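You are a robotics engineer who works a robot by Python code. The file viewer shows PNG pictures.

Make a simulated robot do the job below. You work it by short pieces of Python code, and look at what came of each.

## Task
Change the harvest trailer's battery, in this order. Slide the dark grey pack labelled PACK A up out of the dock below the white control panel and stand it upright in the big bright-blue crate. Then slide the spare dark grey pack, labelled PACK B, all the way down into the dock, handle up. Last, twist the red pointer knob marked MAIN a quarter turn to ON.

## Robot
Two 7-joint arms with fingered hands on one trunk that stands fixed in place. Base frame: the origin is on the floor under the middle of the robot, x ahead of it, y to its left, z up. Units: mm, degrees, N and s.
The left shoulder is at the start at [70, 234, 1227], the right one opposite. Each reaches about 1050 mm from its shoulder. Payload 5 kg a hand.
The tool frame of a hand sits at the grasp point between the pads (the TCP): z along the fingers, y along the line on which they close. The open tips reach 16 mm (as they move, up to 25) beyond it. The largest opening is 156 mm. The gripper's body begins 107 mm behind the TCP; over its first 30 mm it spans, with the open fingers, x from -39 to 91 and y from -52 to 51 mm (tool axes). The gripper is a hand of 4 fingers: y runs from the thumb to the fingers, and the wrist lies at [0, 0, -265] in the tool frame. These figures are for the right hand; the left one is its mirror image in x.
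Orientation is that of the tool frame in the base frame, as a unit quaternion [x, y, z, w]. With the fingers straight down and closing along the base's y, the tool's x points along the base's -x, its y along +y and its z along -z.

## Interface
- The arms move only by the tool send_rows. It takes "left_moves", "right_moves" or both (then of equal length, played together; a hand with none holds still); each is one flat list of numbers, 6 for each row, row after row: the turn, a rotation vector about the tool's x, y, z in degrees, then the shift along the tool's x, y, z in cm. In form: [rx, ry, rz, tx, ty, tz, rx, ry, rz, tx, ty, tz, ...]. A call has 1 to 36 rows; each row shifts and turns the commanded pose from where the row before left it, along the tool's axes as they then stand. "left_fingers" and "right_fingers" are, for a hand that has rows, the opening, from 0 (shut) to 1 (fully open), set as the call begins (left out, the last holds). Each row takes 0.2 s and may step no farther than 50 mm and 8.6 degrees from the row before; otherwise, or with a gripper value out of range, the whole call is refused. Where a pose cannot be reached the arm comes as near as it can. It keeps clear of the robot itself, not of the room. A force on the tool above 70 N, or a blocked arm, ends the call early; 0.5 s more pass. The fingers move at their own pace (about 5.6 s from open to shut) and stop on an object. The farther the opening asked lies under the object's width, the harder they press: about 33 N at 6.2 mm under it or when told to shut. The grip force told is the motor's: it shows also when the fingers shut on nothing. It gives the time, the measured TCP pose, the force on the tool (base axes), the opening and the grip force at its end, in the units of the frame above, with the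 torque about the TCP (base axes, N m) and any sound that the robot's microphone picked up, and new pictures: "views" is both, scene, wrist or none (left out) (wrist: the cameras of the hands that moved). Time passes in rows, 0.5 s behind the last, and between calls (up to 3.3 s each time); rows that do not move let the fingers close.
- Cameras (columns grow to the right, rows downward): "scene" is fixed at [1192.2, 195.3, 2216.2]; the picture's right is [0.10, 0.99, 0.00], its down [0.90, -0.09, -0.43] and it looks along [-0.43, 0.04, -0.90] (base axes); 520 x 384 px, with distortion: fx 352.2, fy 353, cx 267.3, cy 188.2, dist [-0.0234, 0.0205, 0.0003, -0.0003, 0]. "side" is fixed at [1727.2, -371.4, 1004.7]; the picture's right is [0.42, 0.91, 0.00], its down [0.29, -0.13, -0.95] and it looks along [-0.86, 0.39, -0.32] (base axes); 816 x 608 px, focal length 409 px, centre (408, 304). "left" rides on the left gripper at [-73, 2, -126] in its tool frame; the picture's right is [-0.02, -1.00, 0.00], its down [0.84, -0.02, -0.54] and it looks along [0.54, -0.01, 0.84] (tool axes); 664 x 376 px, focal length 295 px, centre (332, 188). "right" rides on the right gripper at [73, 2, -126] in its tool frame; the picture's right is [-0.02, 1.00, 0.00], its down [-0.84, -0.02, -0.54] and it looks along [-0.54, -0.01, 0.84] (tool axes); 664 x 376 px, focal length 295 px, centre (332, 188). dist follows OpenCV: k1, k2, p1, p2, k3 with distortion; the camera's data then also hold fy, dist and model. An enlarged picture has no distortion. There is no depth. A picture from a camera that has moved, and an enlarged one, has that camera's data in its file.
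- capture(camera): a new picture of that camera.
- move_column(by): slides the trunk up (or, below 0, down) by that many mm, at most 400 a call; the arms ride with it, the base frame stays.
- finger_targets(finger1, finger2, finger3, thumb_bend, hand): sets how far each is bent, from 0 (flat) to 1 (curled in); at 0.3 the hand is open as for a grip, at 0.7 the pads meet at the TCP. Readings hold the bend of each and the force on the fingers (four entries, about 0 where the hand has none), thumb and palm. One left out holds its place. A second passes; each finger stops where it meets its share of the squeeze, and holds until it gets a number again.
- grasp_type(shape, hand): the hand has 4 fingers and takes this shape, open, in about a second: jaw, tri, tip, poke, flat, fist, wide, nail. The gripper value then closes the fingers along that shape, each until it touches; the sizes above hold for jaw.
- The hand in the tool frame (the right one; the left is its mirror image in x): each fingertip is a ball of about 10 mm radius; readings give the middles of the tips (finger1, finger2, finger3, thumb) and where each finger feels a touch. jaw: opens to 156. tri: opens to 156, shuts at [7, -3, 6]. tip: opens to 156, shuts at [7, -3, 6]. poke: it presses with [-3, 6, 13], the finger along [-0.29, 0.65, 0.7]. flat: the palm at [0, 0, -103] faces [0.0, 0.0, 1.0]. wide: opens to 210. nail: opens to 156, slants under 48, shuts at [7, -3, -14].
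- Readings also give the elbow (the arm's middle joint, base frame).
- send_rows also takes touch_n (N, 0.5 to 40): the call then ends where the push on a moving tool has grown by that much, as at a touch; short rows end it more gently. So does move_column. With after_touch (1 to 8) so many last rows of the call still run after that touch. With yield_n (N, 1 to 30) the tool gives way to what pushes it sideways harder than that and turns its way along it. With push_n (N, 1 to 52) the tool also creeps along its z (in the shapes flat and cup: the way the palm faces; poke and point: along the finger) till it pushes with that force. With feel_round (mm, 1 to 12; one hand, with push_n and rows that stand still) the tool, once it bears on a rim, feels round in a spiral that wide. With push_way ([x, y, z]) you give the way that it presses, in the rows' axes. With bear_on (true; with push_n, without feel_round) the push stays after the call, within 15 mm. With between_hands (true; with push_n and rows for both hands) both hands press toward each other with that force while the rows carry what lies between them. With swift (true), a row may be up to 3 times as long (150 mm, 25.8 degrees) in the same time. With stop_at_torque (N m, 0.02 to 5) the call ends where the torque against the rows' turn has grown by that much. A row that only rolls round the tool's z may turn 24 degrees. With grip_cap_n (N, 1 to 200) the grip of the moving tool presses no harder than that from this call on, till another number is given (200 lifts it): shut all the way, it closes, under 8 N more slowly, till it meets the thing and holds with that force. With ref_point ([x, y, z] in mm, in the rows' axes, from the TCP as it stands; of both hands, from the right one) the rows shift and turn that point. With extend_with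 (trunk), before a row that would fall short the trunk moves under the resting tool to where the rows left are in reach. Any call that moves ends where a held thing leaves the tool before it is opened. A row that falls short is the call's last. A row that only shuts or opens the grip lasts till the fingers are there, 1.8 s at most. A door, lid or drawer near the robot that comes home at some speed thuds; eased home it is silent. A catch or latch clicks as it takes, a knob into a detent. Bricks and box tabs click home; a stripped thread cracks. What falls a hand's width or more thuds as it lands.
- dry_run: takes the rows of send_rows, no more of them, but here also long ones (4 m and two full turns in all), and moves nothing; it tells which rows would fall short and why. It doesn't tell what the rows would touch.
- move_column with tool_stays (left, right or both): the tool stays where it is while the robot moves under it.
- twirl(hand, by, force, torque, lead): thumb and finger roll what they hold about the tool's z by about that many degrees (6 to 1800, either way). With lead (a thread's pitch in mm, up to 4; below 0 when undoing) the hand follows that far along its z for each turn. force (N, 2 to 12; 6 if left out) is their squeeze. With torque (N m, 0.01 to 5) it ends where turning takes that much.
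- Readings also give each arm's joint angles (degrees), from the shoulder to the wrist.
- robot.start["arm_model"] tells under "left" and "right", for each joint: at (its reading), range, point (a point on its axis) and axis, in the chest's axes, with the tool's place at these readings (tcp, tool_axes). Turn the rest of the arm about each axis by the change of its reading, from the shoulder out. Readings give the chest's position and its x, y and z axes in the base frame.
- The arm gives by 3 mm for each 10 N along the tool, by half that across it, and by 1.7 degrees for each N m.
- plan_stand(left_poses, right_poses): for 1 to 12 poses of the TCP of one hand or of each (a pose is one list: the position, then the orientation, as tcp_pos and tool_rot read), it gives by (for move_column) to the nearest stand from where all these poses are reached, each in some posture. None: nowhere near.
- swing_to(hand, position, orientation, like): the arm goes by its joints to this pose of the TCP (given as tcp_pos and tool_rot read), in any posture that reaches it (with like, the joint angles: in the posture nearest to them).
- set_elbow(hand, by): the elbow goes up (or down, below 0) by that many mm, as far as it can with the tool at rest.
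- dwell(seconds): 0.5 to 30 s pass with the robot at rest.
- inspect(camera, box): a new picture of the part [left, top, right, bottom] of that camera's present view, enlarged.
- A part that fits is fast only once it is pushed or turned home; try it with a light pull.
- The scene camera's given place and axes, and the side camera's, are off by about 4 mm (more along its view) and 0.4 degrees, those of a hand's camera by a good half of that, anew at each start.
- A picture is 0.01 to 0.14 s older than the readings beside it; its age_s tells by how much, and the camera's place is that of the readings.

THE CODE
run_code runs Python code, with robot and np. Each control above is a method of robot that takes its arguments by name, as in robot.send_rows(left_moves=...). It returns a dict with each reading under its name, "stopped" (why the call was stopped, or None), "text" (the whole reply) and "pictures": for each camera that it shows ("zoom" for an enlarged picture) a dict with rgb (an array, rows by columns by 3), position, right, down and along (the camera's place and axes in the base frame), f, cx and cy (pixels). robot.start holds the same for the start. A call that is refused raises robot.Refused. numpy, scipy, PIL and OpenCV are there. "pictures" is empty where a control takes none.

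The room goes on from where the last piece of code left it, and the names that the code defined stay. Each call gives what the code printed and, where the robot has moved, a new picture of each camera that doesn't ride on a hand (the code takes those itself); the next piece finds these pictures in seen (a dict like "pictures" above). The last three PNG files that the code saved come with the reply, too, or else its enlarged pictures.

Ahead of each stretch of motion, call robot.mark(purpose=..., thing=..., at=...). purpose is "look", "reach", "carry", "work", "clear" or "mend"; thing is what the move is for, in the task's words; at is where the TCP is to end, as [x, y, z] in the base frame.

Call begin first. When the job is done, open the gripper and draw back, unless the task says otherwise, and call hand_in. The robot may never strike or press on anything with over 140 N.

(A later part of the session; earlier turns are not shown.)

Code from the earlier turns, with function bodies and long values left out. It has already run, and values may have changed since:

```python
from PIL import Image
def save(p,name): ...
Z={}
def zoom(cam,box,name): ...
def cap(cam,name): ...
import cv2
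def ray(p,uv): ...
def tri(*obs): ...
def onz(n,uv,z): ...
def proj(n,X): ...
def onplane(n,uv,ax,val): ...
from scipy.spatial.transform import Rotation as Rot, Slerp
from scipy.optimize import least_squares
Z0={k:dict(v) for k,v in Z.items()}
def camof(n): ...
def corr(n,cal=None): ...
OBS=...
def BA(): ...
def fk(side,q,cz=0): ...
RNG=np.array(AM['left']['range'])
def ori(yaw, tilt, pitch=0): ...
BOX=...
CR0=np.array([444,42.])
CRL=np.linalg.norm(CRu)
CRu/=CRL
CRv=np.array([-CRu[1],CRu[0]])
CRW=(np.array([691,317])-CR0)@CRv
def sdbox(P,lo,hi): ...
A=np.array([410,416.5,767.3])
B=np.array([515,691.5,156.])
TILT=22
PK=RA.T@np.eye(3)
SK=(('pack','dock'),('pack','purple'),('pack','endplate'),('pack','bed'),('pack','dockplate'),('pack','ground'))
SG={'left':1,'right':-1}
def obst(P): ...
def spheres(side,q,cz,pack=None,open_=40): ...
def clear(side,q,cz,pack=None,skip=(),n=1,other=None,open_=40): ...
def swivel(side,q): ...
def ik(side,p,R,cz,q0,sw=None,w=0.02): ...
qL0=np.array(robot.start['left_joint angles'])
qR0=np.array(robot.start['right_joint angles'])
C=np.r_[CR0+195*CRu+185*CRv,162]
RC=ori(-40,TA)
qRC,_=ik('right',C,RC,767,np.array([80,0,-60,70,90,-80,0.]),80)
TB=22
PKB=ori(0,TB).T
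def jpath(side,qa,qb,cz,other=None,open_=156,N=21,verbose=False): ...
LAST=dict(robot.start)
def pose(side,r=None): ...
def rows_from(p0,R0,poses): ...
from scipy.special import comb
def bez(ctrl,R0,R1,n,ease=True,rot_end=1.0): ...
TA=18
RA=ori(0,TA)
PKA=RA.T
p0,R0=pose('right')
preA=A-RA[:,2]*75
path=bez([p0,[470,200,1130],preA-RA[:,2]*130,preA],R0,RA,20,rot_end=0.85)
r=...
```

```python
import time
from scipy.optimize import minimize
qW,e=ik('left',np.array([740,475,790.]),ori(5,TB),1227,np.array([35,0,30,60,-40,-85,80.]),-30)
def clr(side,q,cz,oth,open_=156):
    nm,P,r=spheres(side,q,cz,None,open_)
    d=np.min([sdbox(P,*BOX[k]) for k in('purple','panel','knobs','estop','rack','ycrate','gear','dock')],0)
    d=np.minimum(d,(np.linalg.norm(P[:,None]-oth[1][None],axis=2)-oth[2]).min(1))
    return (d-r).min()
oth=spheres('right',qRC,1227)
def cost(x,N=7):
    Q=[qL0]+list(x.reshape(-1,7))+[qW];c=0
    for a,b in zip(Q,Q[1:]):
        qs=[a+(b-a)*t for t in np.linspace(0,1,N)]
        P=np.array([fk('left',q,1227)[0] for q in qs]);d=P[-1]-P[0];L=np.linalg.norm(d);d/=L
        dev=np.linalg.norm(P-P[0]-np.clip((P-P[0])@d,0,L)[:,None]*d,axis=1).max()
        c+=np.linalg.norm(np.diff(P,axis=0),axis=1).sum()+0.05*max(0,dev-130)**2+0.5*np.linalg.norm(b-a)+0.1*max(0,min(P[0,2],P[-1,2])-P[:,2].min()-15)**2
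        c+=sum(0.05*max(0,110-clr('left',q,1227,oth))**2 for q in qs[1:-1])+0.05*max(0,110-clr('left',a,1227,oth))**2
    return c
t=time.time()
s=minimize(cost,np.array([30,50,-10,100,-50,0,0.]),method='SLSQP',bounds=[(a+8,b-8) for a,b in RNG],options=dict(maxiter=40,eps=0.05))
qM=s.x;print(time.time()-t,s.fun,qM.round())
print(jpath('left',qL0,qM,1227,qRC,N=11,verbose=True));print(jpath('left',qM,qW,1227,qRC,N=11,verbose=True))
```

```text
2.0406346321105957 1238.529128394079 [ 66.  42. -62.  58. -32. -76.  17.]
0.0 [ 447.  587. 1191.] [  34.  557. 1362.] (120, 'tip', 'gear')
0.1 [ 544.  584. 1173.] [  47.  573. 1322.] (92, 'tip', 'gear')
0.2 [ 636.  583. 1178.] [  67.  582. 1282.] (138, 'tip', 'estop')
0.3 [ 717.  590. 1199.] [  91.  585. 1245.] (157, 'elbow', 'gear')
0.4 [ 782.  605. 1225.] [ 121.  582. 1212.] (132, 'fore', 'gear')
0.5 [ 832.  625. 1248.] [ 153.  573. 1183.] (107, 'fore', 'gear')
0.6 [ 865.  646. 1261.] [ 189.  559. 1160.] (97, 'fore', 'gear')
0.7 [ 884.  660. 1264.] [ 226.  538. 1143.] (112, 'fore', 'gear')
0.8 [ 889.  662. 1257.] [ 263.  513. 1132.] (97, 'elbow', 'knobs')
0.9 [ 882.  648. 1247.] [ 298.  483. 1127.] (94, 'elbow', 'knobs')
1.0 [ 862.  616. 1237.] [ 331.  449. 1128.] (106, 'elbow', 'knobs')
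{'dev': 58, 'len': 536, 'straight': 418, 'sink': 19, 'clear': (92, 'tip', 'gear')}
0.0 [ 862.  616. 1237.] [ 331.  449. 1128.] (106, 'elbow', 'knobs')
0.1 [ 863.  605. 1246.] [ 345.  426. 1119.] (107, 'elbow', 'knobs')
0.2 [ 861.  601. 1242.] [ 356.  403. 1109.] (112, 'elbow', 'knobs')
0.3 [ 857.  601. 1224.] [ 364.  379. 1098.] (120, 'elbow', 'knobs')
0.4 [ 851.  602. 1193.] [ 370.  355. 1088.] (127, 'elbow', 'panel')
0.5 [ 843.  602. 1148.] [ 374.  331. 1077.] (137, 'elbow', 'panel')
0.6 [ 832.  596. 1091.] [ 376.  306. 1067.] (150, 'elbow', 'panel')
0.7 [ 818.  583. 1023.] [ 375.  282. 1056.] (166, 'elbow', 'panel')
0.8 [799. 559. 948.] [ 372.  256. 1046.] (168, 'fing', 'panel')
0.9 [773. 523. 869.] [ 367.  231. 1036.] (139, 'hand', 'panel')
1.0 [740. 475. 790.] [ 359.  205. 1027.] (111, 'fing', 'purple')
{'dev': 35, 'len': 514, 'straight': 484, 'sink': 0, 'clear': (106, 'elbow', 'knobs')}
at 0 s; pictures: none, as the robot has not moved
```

```python
def simulate(side,path,cz=None,pack=None,skip=(),open0=40,open1=40,verbose=True,q=None):
    q=np.array(LAST[side+'_joint angles']) if q is None else q;cz=cz or LAST['chest position'][2]
    o=np.array(LAST[('left' if side=='right' else 'right')+'_joint angles']);worst=[]
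    for i,(p,R) in enumerate(path):
        q,e=ik(side,np.array(p),R,cz,q);op=max(open1,open0-28*0.2*(i+1))
        c=clear(side,q,cz,pack,skip,n=2,other=o,open_=op);worst.append(c[0])
        if verbose: print(i,np.round(p),round(e),round(swivel(side,q)),q.round(),c)
    return min(worst)
def upd(r,sides=('left','right')):
    LAST.update({k:v for k,v in r.items()})
    print('t',r.get('t'),'stopped',r['stopped'],'chest',LAST['chest position'])
    for k,v in r.items():
        if k in('text','pictures','t','stopped','chest position','chest axes'): continue
        if k.startswith(('left','right')) and not k.startswith(tuple(sides)): continue
        print(' ',k,np.round(v,4).tolist() if isinstance(v,np.ndarray) else v)
    for s in sides:
        q=np.array(LAST[s+'_joint angles']);print(' ',s,'swivel',round(swivel(s,q)),'model',fk(s,q,LAST['chest position'][2])[0].round(1))
CMD={s:pose(s) for s in('left','right')}
def go(side,path,**kw):
    r=robot.send_rows(**{side+'_moves':rows_from(*CMD[side],path)},**kw)
    upd(r,(side,))
    CMD[side]=(np.array(path[-1][0],float),path[-1][1]) if r['stopped'] is None else pose(side)
    return r
w=simulate('right',path,open0=156,open1=36);print(w)
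assert w[0]>25
robot.mark(purpose='reach',thing='PACK A',at=A.tolist())
r=go('right',path,right_fingers=36/156)
cap('right','r1');zoom('side',[405,150,505,270],'s_1')
```

```text
0 [ 531.   48. 1256.] 0 86 [ 106.   19.  -68.   96.  110. -114.   -6.] [(351, 'tip', 'other'), (460, 'tip', 'panel')]
1 [ 526.   60. 1246.] 0 87 [ 106.   19.  -68.   97.  110. -113.   -5.] [(341, 'tip', 'other'), (446, 'tip', 'panel')]
2 [ 518.   78. 1230.] 0 87 [ 104.   18.  -69.   99.  109. -110.   -3.] [(323, 'tip', 'other'), (425, 'tip', 'panel')]
3 [ 509.  102. 1209.] 0 87 [ 103.   16.  -70.  100.  108. -107.   -1.] [(299, 'tip', 'other'), (396, 'tip', 'panel')]
4 [ 500.  126. 1187.] 0 87 [ 102.   15.  -71.  101.  106. -104.    1.] [(277, 'tip', 'other'), (367, 'tip', 'panel')]
5 [ 490.  150. 1165.] 0 88 [ 100.   13.  -73.  102.  104. -101.    3.] [(256, 'tip', 'other'), (337, 'tip', 'panel')]
6 [ 481.  173. 1142.] 0 88 [ 99.  11. -74. 103. 102. -98.   5.] [(239, 'tip', 'other'), (308, 'tip', 'panel')]
7 [ 473.  196. 1119.] 0 88 [ 97.   9. -76. 104. 100. -95.   6.] [(224, 'tip', 'other'), (279, 'tip', 'panel')]
8 [ 464.  218. 1096.] 0 88 [ 96.   7. -78. 104.  97. -92.   8.] [(213, 'tip', 'other'), (250, 'tip', 'panel')]
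9 [ 456.  240. 1072.] 0 88 [ 94.   5. -80. 104.  95. -89.   9.] [(199, 'fing', 'other'), (221, 'tip', 'panel')]
10 [ 448.  262. 1047.] 0 88 [ 92.   3. -82. 103.  92. -86.  10.] [(187, 'fing', 'other'), (192, 'tip', 'panel')]
11 [ 440.  282. 1022.] 0 87 [ 91.   1. -84. 102.  89. -83.  11.] [(164, 'tip', 'panel'), (178, 'tip', 'knobs')]
12 [433. 303. 996.] 0 87 [ 89.  -1. -87. 101.  87. -80.  12.] [(137, 'tip', 'panel'), (155, 'tip', 'knobs')]
13 [427. 322. 970.] 0 87 [ 87.  -3. -89.  99.  84. -76.  13.] [(112, 'tip', 'panel'), (130, 'tip', 'purple')]
14 [421. 341. 943.] 0 87 [ 85.  -5. -91.  97.  81. -73.  13.] [(92, 'tip', 'panel'), (101, 'tip', 'purple')]
15 [416. 358. 914.] 0 86 [ 83.  -7. -94.  95.  79. -70.  14.] [(74, 'tip', 'purple'), (77, 'tip', 'panel')]
16 [413. 374. 885.] 0 86 [ 81. -10. -96.  92.  77. -68.  13.] [(52, 'tip', 'purple'), (64, 'tip', 'panel')]
17 [411. 385. 862.] 0 86 [ 79. -12. -98.  89.  76. -66.  13.] [(44, 'tip', 'purple'), (58, 'tip', 'panel')]
18 [410. 391. 847.] 0 86 [  78.  -13. -100.   87.   75.  -65.   13.] [(41, 'tip', 'purple'), (60, 'tip', 'panel')]
19 [410. 393. 839.] 0 86 [  78.  -14. -100.   86.   75.  -64.   12.] [(41, 'tip', 'purple'), (62, 'fing', 'panel')]
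(41, 'tip', 'purple')
t 4.5 stopped None chest [0.1, 0.2, 1227.5]
  right_tcp_pos [409.1, 395.6, 837.3]
  right_tool_rot [-0.002, 0.988, 0.156, 0.0]
  right_contact_force [-0.4, 0.3, -0.3]
  right_ft_torque [0.01, 0.05, -0.01]
  right_grip_width 35.7
  right_grip_force 0.0
  right_shape jaw
  right_bend [0.61, 0.61, 0.61, 0.61]
  right_finger forces [0.0, 0.0, 0.0, 0.1, 0.1, 0.0]
  right_fingertips [[22.6, 27.4, 6.4], [-21.9, 27.3, 5.2], [-22.7, -26.7, 6.0], [21.6, -27.9, 6.1]]
  right_joint angles [81.9, -14.8, -103.2, 85.5, 78.8, -60.9, 13.2]
  right_elbow [394.0, -113.8, 1176.2]
  right joints allow a turn about the tool's z of [170.0, -180.0]
  trunk travel left (down, up) [-613.0, 327.0]
  right swivel 92 model [409.4 394.1 837.6]
r1 {'position': array([335.9, 357.3, 957.4]), 'right': array([0.0209, 0.9513, 0.3079]), 'down': array([ 0.8385, -0.1844,  0.5127]), 'along': array([ 0.5444,  0.2474, -0.8015]), 'f': 295.2, 'cx': 332.0, 'cy': 188.0, 'age_s': 0.04}
s_1 {'position': array([1727.2, -371.4, 1004.7]), 'right': array([0.4153, 0.9097, 0.    ]), 'down': array([ 0.2901, -0.1324, -0.9478]), 'along': array([-0.8622,  0.3936, -0.3189]), 'f': 2071.2, 'cx': 169.9, 'cy': 780.3, 'age_s': 0.105} (608, 816, 3)
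at 5 s; pictures: scene, side, r1.png, s_1.png
```

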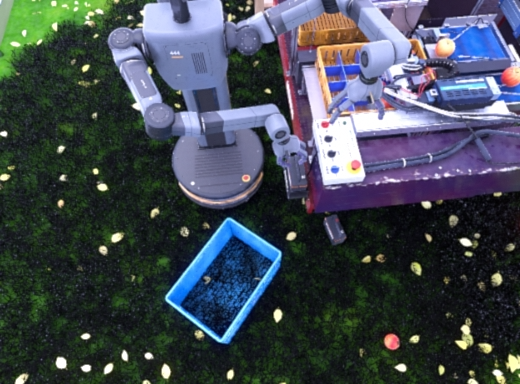

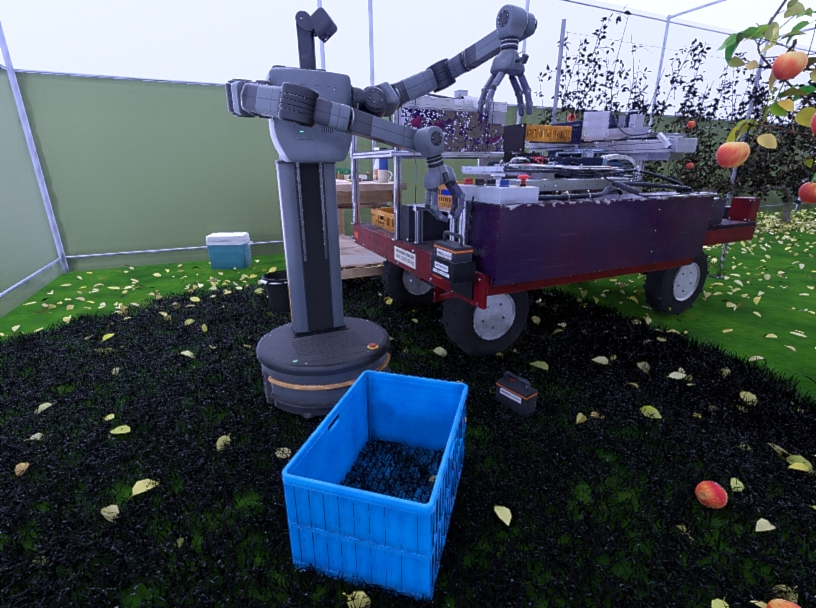

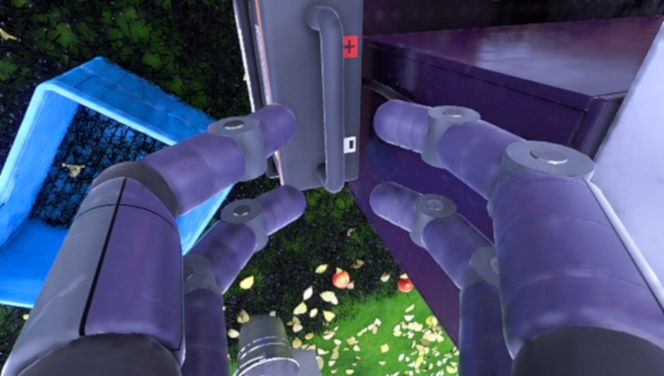

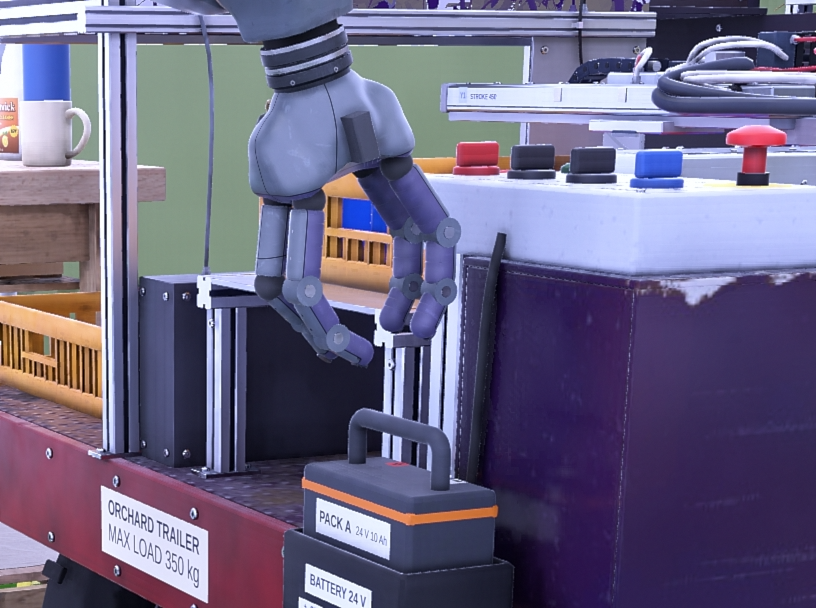

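```python
def reg(n): Z0[n]=dict(Z[n]); Z[n]=corr(n)
reg('r1');reg('s_1')
def zoom(cam,box,name):
    r=robot.inspect(camera=cam,box=box); Z[name]=r['pictures']['zoom']; reg(name); save(Z[name],name+'.png')
def cap(cam,name):
    r=robot.capture(camera=cam); Z[name]=r['pictures'][cam]; reg(name); save(Z[name],name+'.png')
def packlines(c,R):
    L=[[(-60,0,-36),(-60,0,-12),(-48,0,0),(48,0,0),(60,0,-12),(60,0,-36)]]
    L.append([(x*78.3,y*36.2,-51.8) for x,y in[(-1,-1),(1,-1),(1,1),(-1,1),(-1,-1)]])
    L.append([(x*77.5,y*35,-156) for x,y in[(-1,-1),(1,-1),(1,1),(-1,1),(-1,-1)]])
    for x in(-40.5,40.5):
        L.append([(x-3,24,-36),(x+3,24,-36)]);L.append([(x,21,-36),(x,27,-36)])
    return [np.array(l,float)@R.T+c for l in L]
def overlay(n,lines,out=None):
    im=np.ascontiguousarray(np.asarray(Z[n]['rgb']).astype(np.uint8)).copy()
    for l in lines:
        uv=np.array([proj(n,X) for X in l]); cv2.polylines(im,[np.round(uv*8).astype(np.int32)],False,(0,255,0),1,cv2.LINE_AA,3)
    Image.fromarray(im).save((out or n)+'.png')
zoom('right',[220,0,440,200],'r_2')
overlay('r_2',packlines(A,np.eye(3)),'r_2o')
print(tri(*OBS['Aplus'],('r1',(350,46))), onz('r1',(350,46),731.2), onz('r1',(350,145),731.2))
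```

```text
(array([369. , 441.4, 731.4]), [0.9, 1.0, 0.6, 1.9]) [368.8 443.5 731.2] [449.6 444.4 731.2]
at 5 s; pictures: r_2.png, r_2o.png
```

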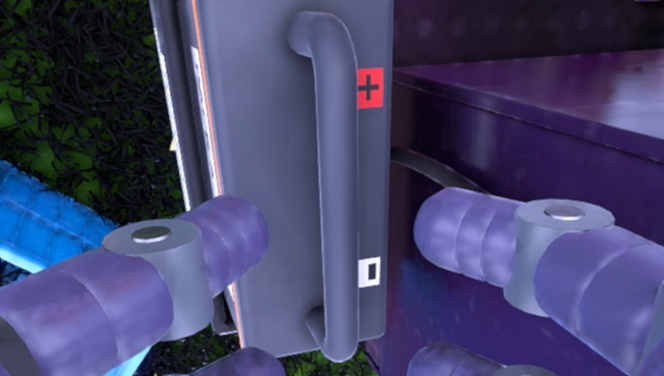

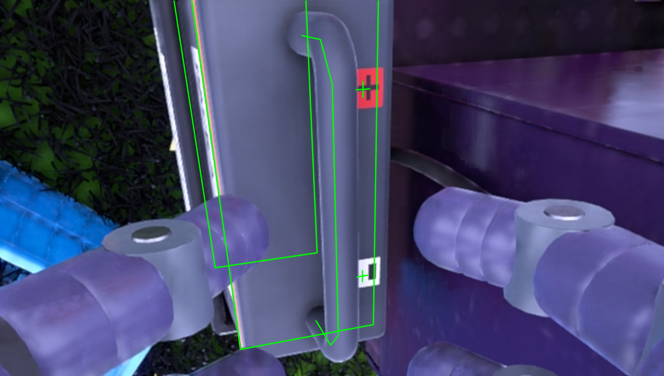

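```python
A=np.array([409.5,417.5,767.8]); RA=ori(0.3,TA)
CMD['right']=pose('right'); p0,R0=CMD['right']
gA=A+RA[:,2]*2
r=go('right',bez([p0,gA],R0,RA,5))
r=go('right',[(gA,RA)],right_fingers=0)
zoom('right',[220,0,440,250],'r_3');zoom('side',[425,205,485,280],'s_3')
```

```text
t 6.0 stopped None chest [-0.2, 0.6, 1227.5]
  right_tcp_pos [409.4, 416.2, 766.4]
  right_tool_rot [-0.003, 0.988, 0.156, 0.001]
  right_contact_force [-0.8, 0.7, -1.5]
  right_ft_torque [-0.01, -0.05, -0.03]
  right_grip_width 35.7
  right_grip_force 0.1
  right_shape jaw
  right_bend [0.61, 0.61, 0.61, 0.61]
  right_finger forces [0.0, 0.1, 0.0, 0.1, 0.0, 0.0]
  right_fingertips [[22.6, 27.4, 6.4], [-21.9, 27.3, 5.2], [-22.7, -26.7, 6.0], [21.6, -27.9, 6.1]]
  right_joint angles [76.2, -20.5, -108.8, 75.3, 77.2, -55.9, 10.6]
  right_elbow [376.4, -79.2, 1140.0]
  right joints allow a turn about the tool's z of [170.0, -180.0]
  trunk travel left (down, up) [-613.0, 327.0]
  right swivel 92 model [409.6 415.6 768.9]
t 8.3 stopped None chest [0.3, 1.1, 1227.4]
  right_tcp_pos [410.0, 416.7, 765.7]
  right_tool_rot [-0.003, 0.988, 0.156, 0.001]
  right_contact_force [0.5, 1.8, -2.8]
  right_mean force [-0.03, 0.37, 0.23]
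  right_ft_torque [0.0, -0.03, 0.09]
  right_grip_width 9.4
  right_grip_force 33.4
  right_shape jaw
  right_bend [0.68, 0.69, 0.69, 0.68]
  right_finger forces [29.5, 29.1, 27.3, 0.0, 31.2, 0.0]
  right_fingertips [[22.2, 13.0, 5.8], [-22.1, 12.7, 5.4], [-22.1, -12.9, 5.2], [21.7, -12.7, 5.8]]
  right_touch [[21.5, 7.4, 4.5], [-21.1, 7.5, 4.5], [-22.0, -6.8, 4.7], [22.2, -5.4, 4.6]]
  right_joint angles [76.1, -20.5, -108.9, 75.3, 77.1, -55.8, 10.5]
  right_elbow [376.4, -79.2, 1140.0]
  right joints allow a turn about the tool's z of [170.0, -180.0]
  trunk travel left (down, up) [-613.0, 327.0]
  right swivel 92 model [409.1 415.6 767.6]
at 8 s; pictures: scene, side, r_3.png, s_3.png
```

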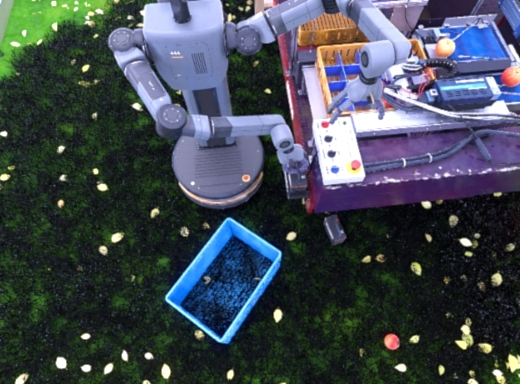

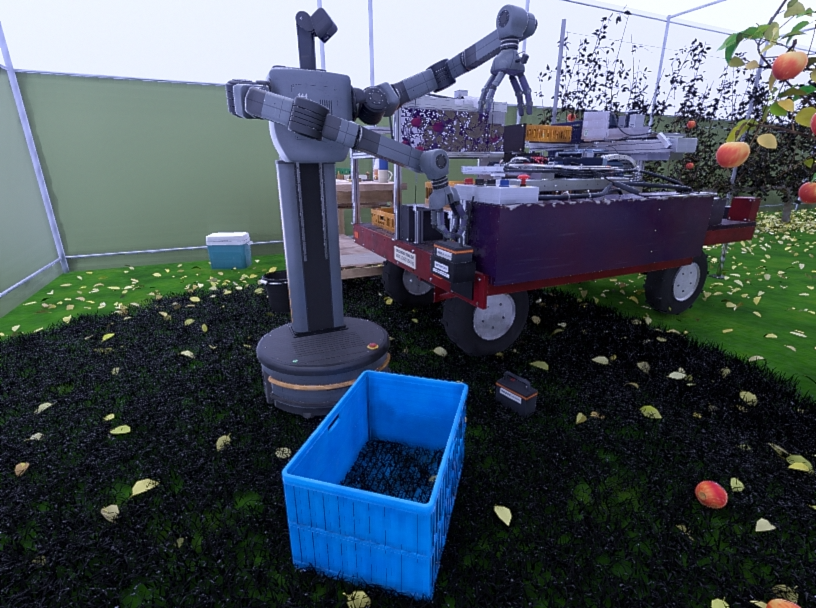

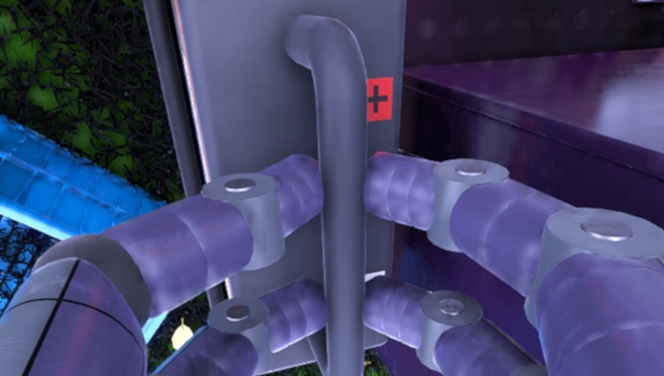

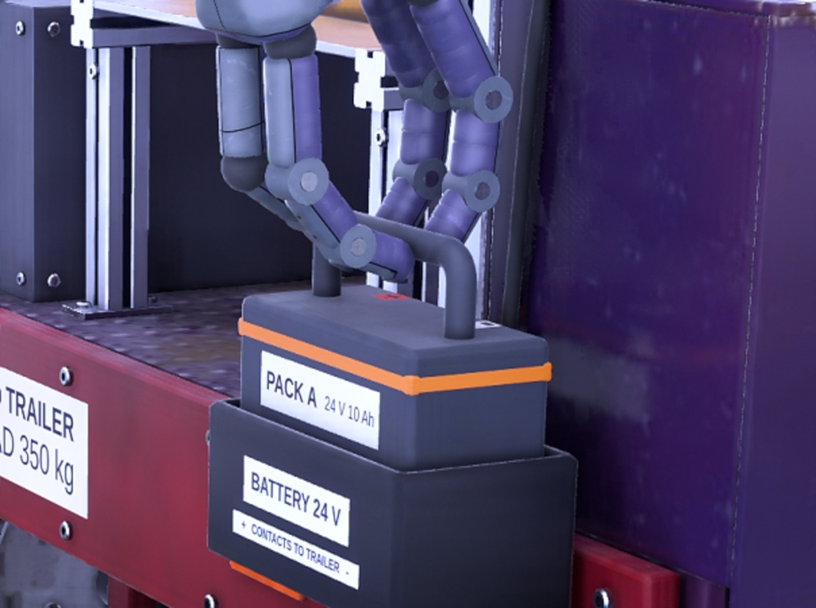

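```python
graspA=pose('right')
p0,R0=CMD['right']; up=p0+[0,0,100]
robot.mark(purpose='work',thing='PACK A',at=up.tolist())
r=go('right',bez([p0,up],R0,R0,10))
zoom('side',[415,180,495,290],'s_4');cap('right','r_4')
```

```text
t 11.5 stopped None chest [1.0, 1.8, 1226.1]
  right_tcp_pos [409.1, 414.7, 867.9]
  right_tool_rot [-0.001, 0.988, 0.156, -0.001]
  right_contact_force [0.3, -1.2, -20.5]
  right_ft_torque [-0.03, -0.02, -0.01]
  right_grip_width 8.9
  right_grip_force 33.5
  right_shape jaw
  right_bend [0.69, 0.69, 0.69, 0.68]
  right_finger forces [28.8, 27.7, 29.7, 0.0, 33.0, 0.0]
  right_fingertips [[22.2, 13.0, 5.8], [-22.1, 12.7, 5.4], [-22.1, -12.9, 5.2], [21.3, -11.9, 6.0]]
  right_touch [[21.6, 7.0, 4.8], [-21.5, 7.6, 5.8], [-22.0, -6.9, 5.1], [22.2, -6.7, 5.2]]
  right_joint angles [83.6, -17.5, -100.0, 82.9, 81.0, -63.6, 12.4]
  right_elbow [393.7, -95.8, 1184.2]
  right joints allow a turn about the tool's z of [160.0, -180.0]
  trunk travel left (down, up) [-613.0, 327.0]
  right swivel 91 model [408.9 414.2 870.3]
at 11 s; pictures: scene, side, s_4.png, r_4.png
```

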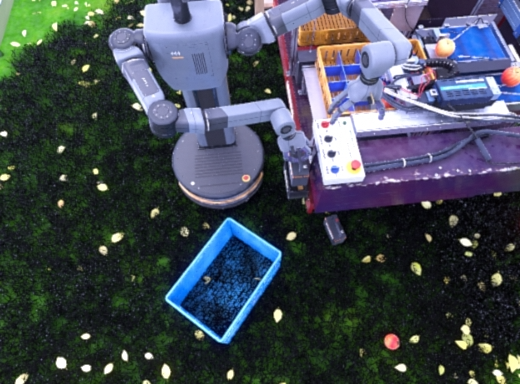

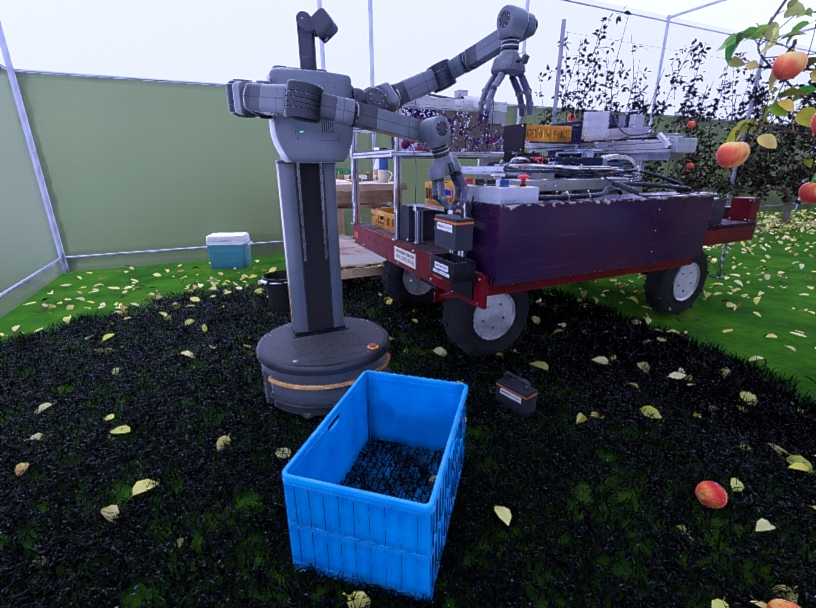

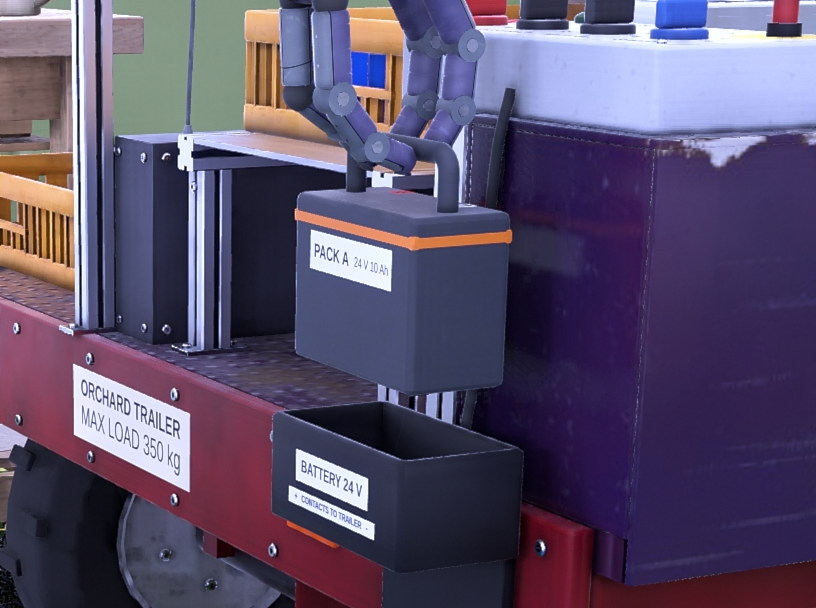

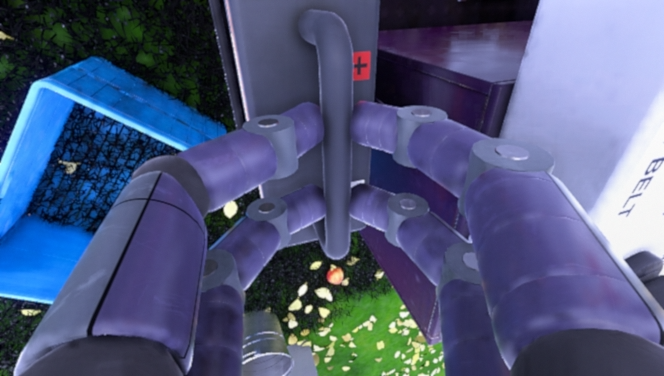

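```python
zoom('side',[425,200,485,285],'s_Aup'); upA=pose('right')
p0,R0=CMD['right']; RC=ori(-40,TA); C=np.array([712,58,160.])
Chi=C+[0,0,490]
path=bez([p0,p0+[40,-200,15],[680,90,830],Chi],R0,RC,20)
w=simulate('right',path,pack=PKA,open0=10,open1=10,verbose=False);print(w)
print(robot.dry_run(right_moves=rows_from(p0,R0,path))['text'])
assert w[0]>15
robot.mark(purpose='carry',thing='PACK A',at=C.tolist())
r=go('right',path)
zoom('scene',[270,150,330,205],'c_D');zoom('side',[425,235,485,292],'s_D');cap('right','r_5')
```

```text
(29, 'pack', 'dock')
every row is in reach
right fingertips at the last pose, as now bent (base frame): [[703.0, 80.0, 649.0], [737.0, 52.0, 650.0], [721.0, 33.0, 642.0], [687.0, 62.0, 641.0]]
t 16.7 stopped None chest [2.5, 0.8, 1226.7]
  right_tcp_pos [711.9, 55.3, 653.0]
  right_tool_rot [0.341, 0.927, 0.148, 0.053]
  right_contact_force [-0.4, 0.2, -19.6]
  right_ft_torque [-0.03, -0.04, -0.01]
  right_grip_width 8.9
  right_grip_force 32.6
  right_shape jaw
  right_bend [0.69, 0.69, 0.68, 0.68]
  right_finger forces [28.8, 27.8, 29.9, 0.0, 32.8, 0.1]
  right_fingertips [[22.2, 13.0, 5.8], [-22.1, 12.7, 5.4], [-22.1, -12.9, 5.2], [21.3, -11.9, 6.0]]
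  right_touch [[22.0, 7.1, 4.7], [-22.2, 7.4, 5.2], [-21.8, -6.3, 5.2], [22.3, -6.7, 5.7]]
  right_joint angles [71.5, 14.7, -109.8, 71.3, 73.7, -44.0, 16.2]
  right_elbow [395.2, -294.2, 1105.5]
  right joints allow a turn about the tool's z of [190.0, -190.0]
  trunk travel left (down, up) [-613.0, 327.0]
  right swivel 97 model [709.8  54.3 654.6]
at 17 s; pictures: scene, side, c_D.png, s_D.png, r_5.png
```

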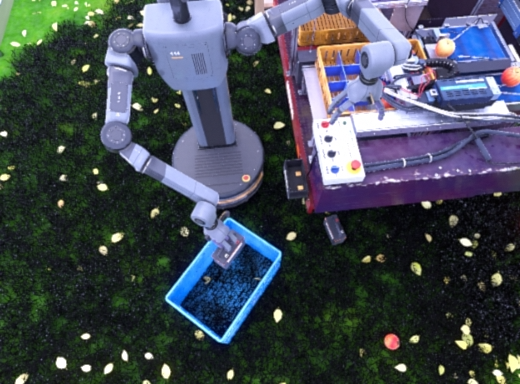

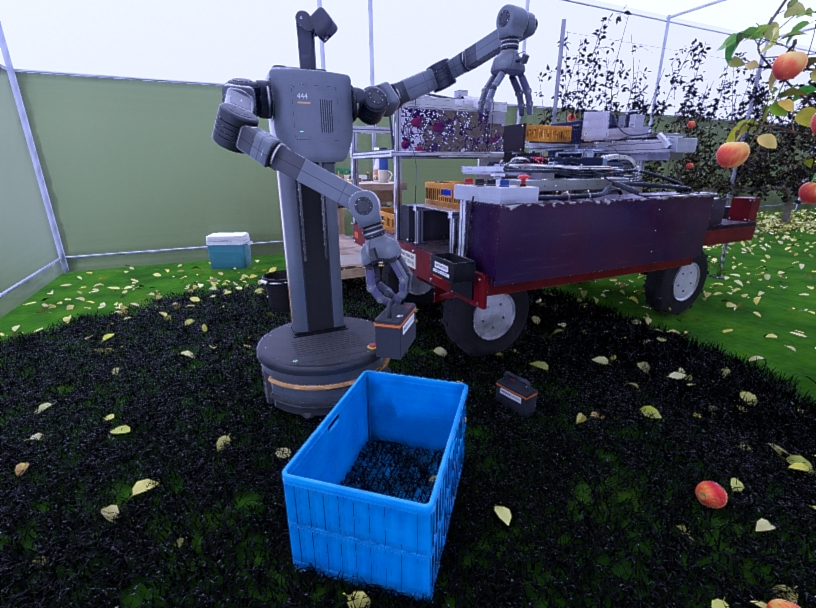

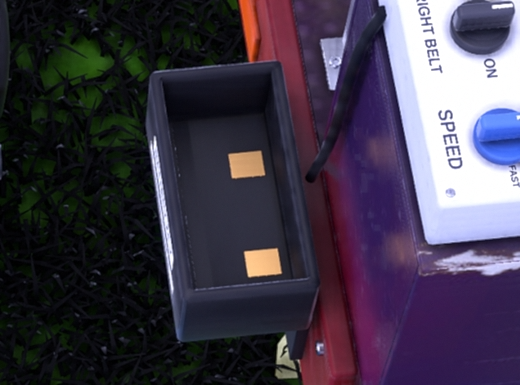

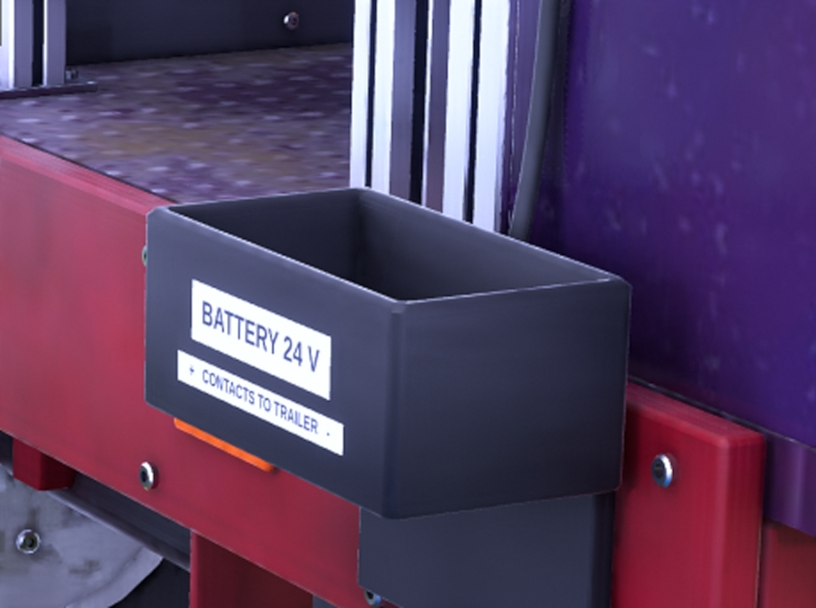

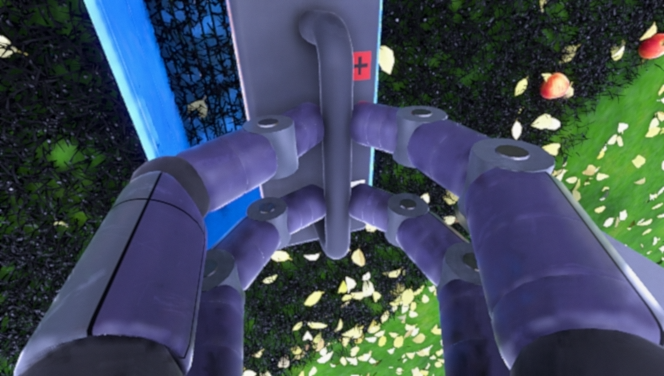

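```python
qR=np.array(LAST['right_joint angles']); oth=spheres('right',qR,1227,PKA)
W=np.array([745,480,800.]); RW=ori(5,20); TB=20; PKB=ori(0,TB).T
qW,e=ik('left',W,RW,1227,np.array([35,0,30,60,-40,-85,80.]),-35); print(qW.round(),e)
print(min(clear('left',qW,cz,None,other=qR,open_=156)[0] for cz in range(740,1230,20)))
def rotlen(x,N=7):
    Q=[qL0]+list(x.reshape(-1,7))+[qW];Rs=[]
    for a,b in zip(Q,Q[1:]): Rs+=[fk('left',a+(b-a)*t,1227)[1] for t in np.linspace(0,1,N)]
    return sum(np.degrees(np.arccos(np.clip((np.trace(a.T@b)-1)/2,-1,1))) for a,b in zip(Rs,Rs[1:]))
res=[]
for x0 in[[30,50,-10,100,-50,0,0.],qM,[60,70,-50,80,0,-20,0],[50,80,-30,70,-70,10,-60],[60,60,-60,80,20,-60,60]]:
    s=minimize(lambda x:cost(x)+1.5*rotlen(x),np.array(x0,float),method='SLSQP',bounds=[(a+8,b-8) for a,b in RNG],options=dict(maxiter=60,eps=0.05))
    res.append((s.fun,s.x));p,R,*_=fk('left',s.x,1227)
    print(round(s.fun),s.x.round(),round(rotlen(s.x)),p.round(),R[:,2].round(2),jpath('left',qL0,s.x,1227,qR),jpath('left',s.x,qW,1227,qR))
```

```text
[ 54.  -8.  37.  46. -53. -86.  76.] 1.555140364171401e-12
(66, 'fing', 'crate')
1789 [ 66.  40. -58.  54. -34. -76.  16.] 363 [ 862.  624. 1241.] [0.39 0.9  0.18] {'dev': 66, 'len': 550, 'straight': 419, 'sink': 17, 'clear': (91, 'elbow', 'knobs')} {'dev': 40, 'len': 506, 'straight': 479, 'sink': 0, 'clear': (109, 'elbow', 'knobs')}
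1789 [ 66.  40. -58.  54. -34. -76.  16.] 363 [ 862.  623. 1241.] [0.39 0.9  0.18] {'dev': 66, 'len': 551, 'straight': 420, 'sink': 17, 'clear': (91, 'elbow', 'knobs')} {'dev': 40, 'len': 506, 'straight': 479, 'sink': 0, 'clear': (109, 'elbow', 'knobs')}
1789 [ 66.  40. -58.  54. -34. -76.  16.] 363 [ 862.  623. 1241.] [0.39 0.9  0.18] {'dev': 66, 'len': 551, 'straight': 419, 'sink': 17, 'clear': (91, 'elbow', 'knobs')} {'dev': 40, 'len': 506, 'straight': 479, 'sink': 0, 'clear': (109, 'elbow', 'knobs')}
1789 [ 66.  40. -58.  54. -34. -76.  16.] 363 [ 862.  623. 1241.] [0.39 0.9  0.18] {'dev': 66, 'len': 551, 'straight': 419, 'sink': 17, 'clear': (91, 'elbow', 'knobs')} {'dev': 40, 'len': 506, 'straight': 478, 'sink': 0, 'clear': (109, 'elbow', 'knobs')}
1789 [ 66.  40. -58.  54. -34. -76.  16.] 363 [ 862.  623. 1241.] [0.39 0.9  0.18] {'dev': 66, 'len': 551, 'straight': 419, 'sink': 17, 'clear': (91, 'elbow', 'knobs')} {'dev': 40, 'len': 506, 'straight': 478, 'sink': 0, 'clear': (109, 'elbow', 'knobs')}
at 17 s; pictures: none, as the robot has not moved
```

```python
qM1=res[0][1];qW1=qW.copy()
qW=qW1.copy();qW[6]-=180
print(min(clear('left',qW,cz,None,other=qR,open_=156)[0] for cz in range(740,1230,20)))
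res2=[]
for x0 in[[30,50,-10,100,-50,0,-100.],[60,70,-50,80,0,-20,-100],[50,80,-30,70,-70,10,-60]]:
    s=minimize(lambda x:cost(x)+1.5*rotlen(x),np.array(x0,float),method='SLSQP',bounds=[(a+8,b-8) for a,b in RNG],options=dict(maxiter=60,eps=0.05))
    res2.append((s.fun,s.x));p,R,*_=fk('left',s.x,1227)
    print(round(s.fun),s.x.round(),round(rotlen(s.x)),p.round(),R[:,2].round(2),jpath('left',qL0,s.x,1227,qR),jpath('left',s.x,qW,1227,qR))
zoom('side',[560,0,816,260],'s_tree')
```

```text
(66, 'fing', 'crate')
1614 [ 67.  38. -58.  52. -30. -70. -99.] 259 [ 890.  624. 1221.] [0.48 0.87 0.09] {'dev': 63, 'len': 560, 'straight': 446, 'sink': 16, 'clear': (92, 'elbow', 'knobs')} {'dev': 32, 'len': 497, 'straight': 468, 'sink': 0, 'clear': (82, 'cam', 'purple')}
1614 [  67.   38.  -58.   52.  -30.  -70. -100.] 259 [ 891.  624. 1221.] [0.48 0.88 0.09] {'dev': 63, 'len': 560, 'straight': 446, 'sink': 16, 'clear': (92, 'elbow', 'knobs')} {'dev': 32, 'len': 497, 'straight': 468, 'sink': 0, 'clear': (82, 'cam', 'purple')}
1614 [ 67.  38. -58.  52. -30. -70. -99.] 259 [ 891.  624. 1221.] [0.48 0.87 0.09] {'dev': 63, 'len': 560, 'straight': 446, 'sink': 16, 'clear': (92, 'elbow', 'knobs')} {'dev': 32, 'len': 497, 'straight': 468, 'sink': 0, 'clear': (82, 'cam', 'purple')}
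at 17 s; pictures: s_tree.png
```

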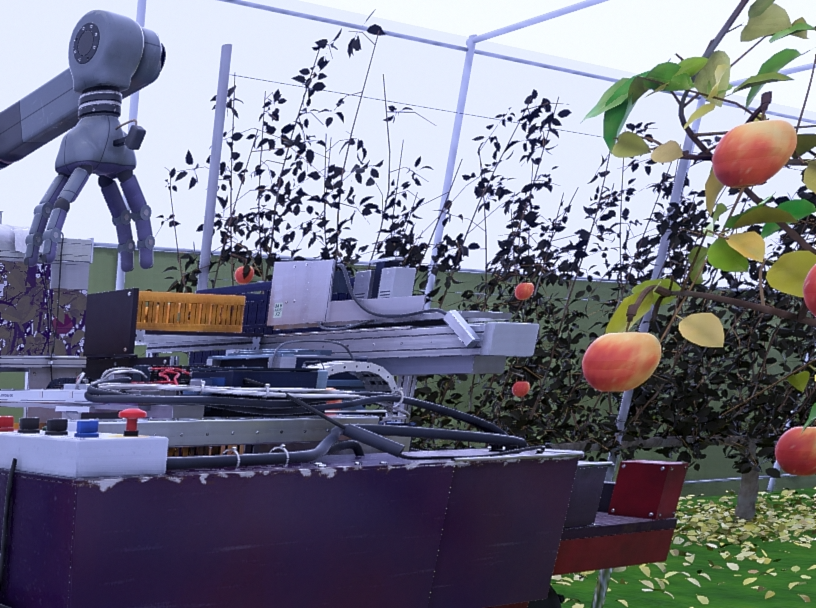

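```python
F180=np.diag([-1.,-1,1])
def oriL(yaw,tilt,pitch=0): return ori(yaw,tilt,pitch)@F180
PKB=oriL(0,TB).T
qM=res2[0][1]; pM,RM,*_=fk('left',qM,LAST['chest position'][2])
robot.mark(purpose='reach',thing='PACK B',at=B.tolist())
r=robot.swing_to(hand='left',position=pM.tolist(),orientation=Rot.from_matrix(RM).as_quat().tolist(),like=qM.tolist())
upd(r,('left',))
q=np.array(LAST['left_joint angles']); jp=jpath('left',q,qW,LAST['chest position'][2],qR);print(jp)
if r['stopped'] is None and np.abs(q-qM).max()<12 and jp['clear'][0]>70:
    r=robot.swing_to(hand='left',position=W.tolist(),orientation=Rot.from_matrix(oriL(5,TB)).as_quat().tolist(),like=qW.tolist())
    upd(r)
```

```text
t 23.2 stopped None chest [2.4, 0.8, 1227.2]
  left_tcp_pos [889.7, 624.1, 1219.3]
  left_tool_rot [-0.639, 0.214, -0.13, 0.728]
  left_contact_force [0.5, -0.2, 0.6]
  left_ft_torque [0.01, 0.04, -0.03]
  left_grip_width 156.0
  left_grip_force 0.1
  left_shape jaw
  left_bend [0.3, 0.3, 0.3, 0.3]
  left_finger forces [0.1, 0.0, 0.0, 0.1, 0.0, 0.0]
  left_fingertips [[-21.7, 88.0, 6.1], [21.7, 88.3, 6.5], [22.4, -88.1, 5.3], [-22.7, -88.9, 5.9]]
  left_joint angles [103.2, 42.9, -129.0, 61.2, 12.4, -75.1, -75.4]
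  left_elbow [346.2, 452.7, 1268.8]
  trunk travel left (down, up) [-613.0, 327.0]
  left swivel 120 model [ 887.9  623.5 1221.9]
{'dev': 274, 'len': 909, 'straight': 468, 'sink': 0, 'clear': (82, 'cam', 'purple')}
at 23 s; pictures: scene, side
```

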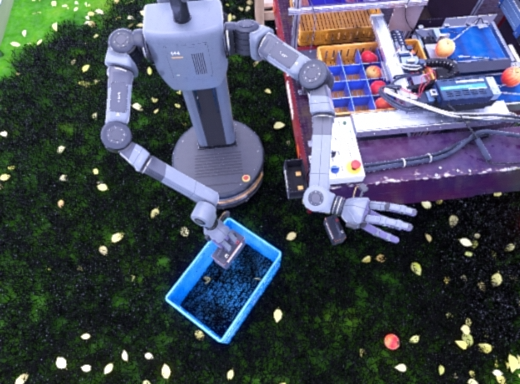

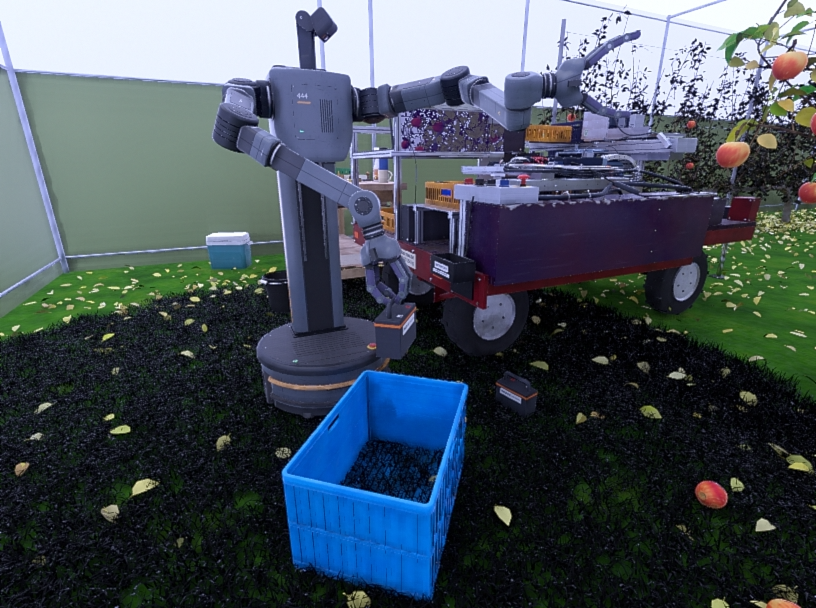

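```python
CMD['left']=pose('left'); p0,R0=CMD['left']; cz=LAST['chest position'][2]
q=np.array(LAST['left_joint angles']); RW=oriL(5,TB)
path=bez([p0,[850,540,1000],W],R0,RW,18)
qs=q.copy()
for sw in range(120,-11,-15):
    qs,e=ik('left',p0,R0,cz,qs,sw)
    qq=qs.copy();w=[]
    for p,R in path:
        qq,e2=ik('left',p,R,cz,qq);w.append(clear('left',qq,cz,other=qR,open_=156)[0])
    print(sw,qs.round(),fk('left',qs,cz)[2][3].round(),clear('left',qs,cz,other=qR,open_=156),'->',round(swivel('left',qq)),min(w),min(clear('left',qq,z,None,other=qR,open_=156)[0] for z in range(750,1230,30)))
```

```text
120 [ 102.   43. -128.   60.   12.  -75.  -76.] [ 343.  453. 1267.] [(191, 'fore', 'knobs')] -> 98 (82, 'cam', 'purple') (-71, 'fore', 'dock')
105 [  91.   45. -108.   58.    1.  -75.  -83.] [ 340.  460. 1224.] [(173, 'fore', 'knobs')] -> 83 (82, 'cam', 'purple') (-82, 'elbow', 'dock')
90 [ 80.  44. -87.  56. -11. -74. -89.] [ 340.  456. 1183.] [(153, 'fore', 'knobs')] -> 63 (68, 'elbow', 'knobs') (-75, 'elbow', 'dock')
75 [ 71.  41. -68.  54. -23. -72. -95.] [ 342.  443. 1145.] [(124, 'elbow', 'knobs')] -> 42 (70, 'elbow', 'panel') (-76, 'elbow', 'dock')
60 [  64.   36.  -50.   52.  -35.  -68. -101.] [ 346.  422. 1114.] [(105, 'elbow', 'knobs')] -> 23 (82, 'cam', 'purple') (-30, 'elbow', 'dock')
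45 [  59.   30.  -34.   50.  -47.  -64. -105.] [ 351.  395. 1089.] [(102, 'elbow', 'knobs')] -> 6 (82, 'cam', 'purple') (12, 'elbow', 'dock')
30 [  56.   24.  -20.   49.  -59.  -59. -109.] [ 358.  365. 1071.] [(108, 'fore', 'panel')] -> -10 (82, 'cam', 'purple') (43, 'fore', 'dock')
15 [  55.   17.   -6.   48.  -72.  -54. -111.] [ 365.  333. 1061.] [(125, 'fore', 'panel')] -> -24 (82, 'cam', 'purple') (65, 'fore', 'dock')
0 [  55.   10.    7.   48.  -85.  -49. -112.] [ 373.  300. 1059.] [(148, 'fore', 'panel')] -> -39 (82, 'cam', 'purple') (69, 'tip', 'crate')
at 23 s; pictures: none, as the robot has not moved
```

```python
r=robot.set_elbow(hand='left',by=-212); upd(r,('left',))
CMD['left']=pose('left'); p0,R0=CMD['left']
path=bez([p0,[850,540,1000],W],R0,RW,18)
w=simulate('left',path,open0=156,open1=60)
print(robot.dry_run(left_moves=rows_from(p0,R0,path))['text'])
```

```text
t 27.1 stopped None chest [2.8, 0.3, 1226.5]
  left_tcp_pos [891.4, 623.8, 1220.1]
  left_tool_rot [-0.639, 0.214, -0.13, 0.727]
  left_contact_force [0.4, -0.1, -0.3]
  left_ft_torque [-0.03, 0.0, 0.01]
  left_grip_width 156.0
  left_grip_force 0.0
  left_shape jaw
  left_bend [0.3, 0.3, 0.3, 0.3]
  left_finger forces [0.0, 0.0, 0.1, 0.1, 0.0, 0.0]
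  left_fingertips [[-21.7, 88.0, 6.1], [21.7, 88.3, 6.5], [22.4, -88.1, 5.3], [-22.7, -88.9, 5.9]]
  left_joint angles [55.1, 18.8, -9.7, 49.3, -68.0, -55.8, -111.3]
  left_elbow [364.3, 341.4, 1061.9]
  trunk travel left (down, up) [-613.0, 327.0]
  left swivel 19 model [ 887.9  623.4 1222.4]
0 [ 890.  621. 1213.] 0 18 [  56.   18.  -10.   48.  -68.  -57. -111.] [(124, 'fore', 'panel'), (133, 'elbow', 'knobs')]
1 [ 887.  616. 1199.] 0 17 [  55.   17.   -9.   48.  -67.  -59. -111.] [(128, 'elbow', 'panel'), (139, 'elbow', 'knobs')]
2 [ 883.  608. 1177.] 0 15 [  55.   15.   -8.   48.  -66.  -62. -111.] [(136, 'elbow', 'panel'), (147, 'elbow', 'knobs')]
3 [ 876.  597. 1148.] 0 12 [  55.   12.   -6.   48.  -64.  -65. -111.] [(145, 'elbow', 'panel'), (158, 'elbow', 'knobs')]
4 [ 869.  586. 1120.] 0 9 [  55.   10.   -4.   47.  -63.  -69. -111.] [(155, 'elbow', 'panel'), (169, 'elbow', 'knobs')]
5 [ 861.  576. 1091.] 0 7 [  55.    8.   -2.   47.  -61.  -72. -110.] [(164, 'elbow', 'panel'), (179, 'elbow', 'knobs')]
6 [ 853.  566. 1063.] 0 4 [  55.    6.   -0.   47.  -60.  -75. -109.] [(173, 'elbow', 'panel'), (188, 'elbow', 'knobs')]
7 [ 844.  556. 1034.] 0 1 [  54.    5.    2.   46.  -58.  -78. -108.] [(180, 'elbow', 'panel'), (196, 'elbow', 'knobs')]
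8 [ 835.  546. 1006.] 0 -1 [  54.    3.    4.   46.  -56.  -80. -107.] [(182, 'cam', 'panel'), (194, 'fore', 'other')]
9 [824. 537. 978.] 0 -4 [  54.    2.    6.   46.  -54.  -82. -106.] [(167, 'cam', 'panel'), (185, 'cam', 'knobs')]
10 [814. 528. 950.] 0 -6 [  54.    1.    8.   46.  -52.  -84. -105.] [(153, 'cam', 'panel'), (174, 'cam', 'knobs')]
11 [803. 518. 923.] 0 -9 [  53.   -0.   11.   46.  -50.  -86. -104.] [(139, 'cam', 'panel'), (163, 'cam', 'purple')]
12 [791. 509. 895.] 0 -12 [  53.   -1.   14.   46.  -48.  -87. -103.] [(126, 'cam', 'panel'), (145, 'cam', 'purple')]
13 [778. 501. 868.] 0 -14 [  52.   -2.   16.   46.  -46.  -88. -102.] [(113, 'cam', 'panel'), (127, 'cam', 'purple')]
14 [765. 492. 840.] 0 -17 [  51.   -2.   19.   47.  -43.  -89. -102.] [(102, 'cam', 'panel'), (109, 'cam', 'purple')]
15 [755. 486. 820.] 0 -19 [  51.   -3.   21.   47.  -41.  -90. -101.] [(94, 'cam', 'panel'), (95, 'cam', 'purple')]
16 [748. 482. 807.] 0 -20 [  50.   -3.   23.   47.  -40.  -90. -101.] [(86, 'cam', 'purple'), (90, 'cam', 'panel')]
17 [745. 480. 800.] 0 -21 [  50.   -3.   24.   47.  -40.  -91. -101.] [(82, 'cam', 'purple'), (88, 'cam', 'panel')]
every row is in reach
left fingertips at the last pose, as now bent (base frame): [[731.0, 398.0, 764.0], [774.0, 402.0, 764.0], [760.0, 567.0, 824.0], [716.0, 563.0, 824.0]]
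at 27 s; pictures: scene, side
```

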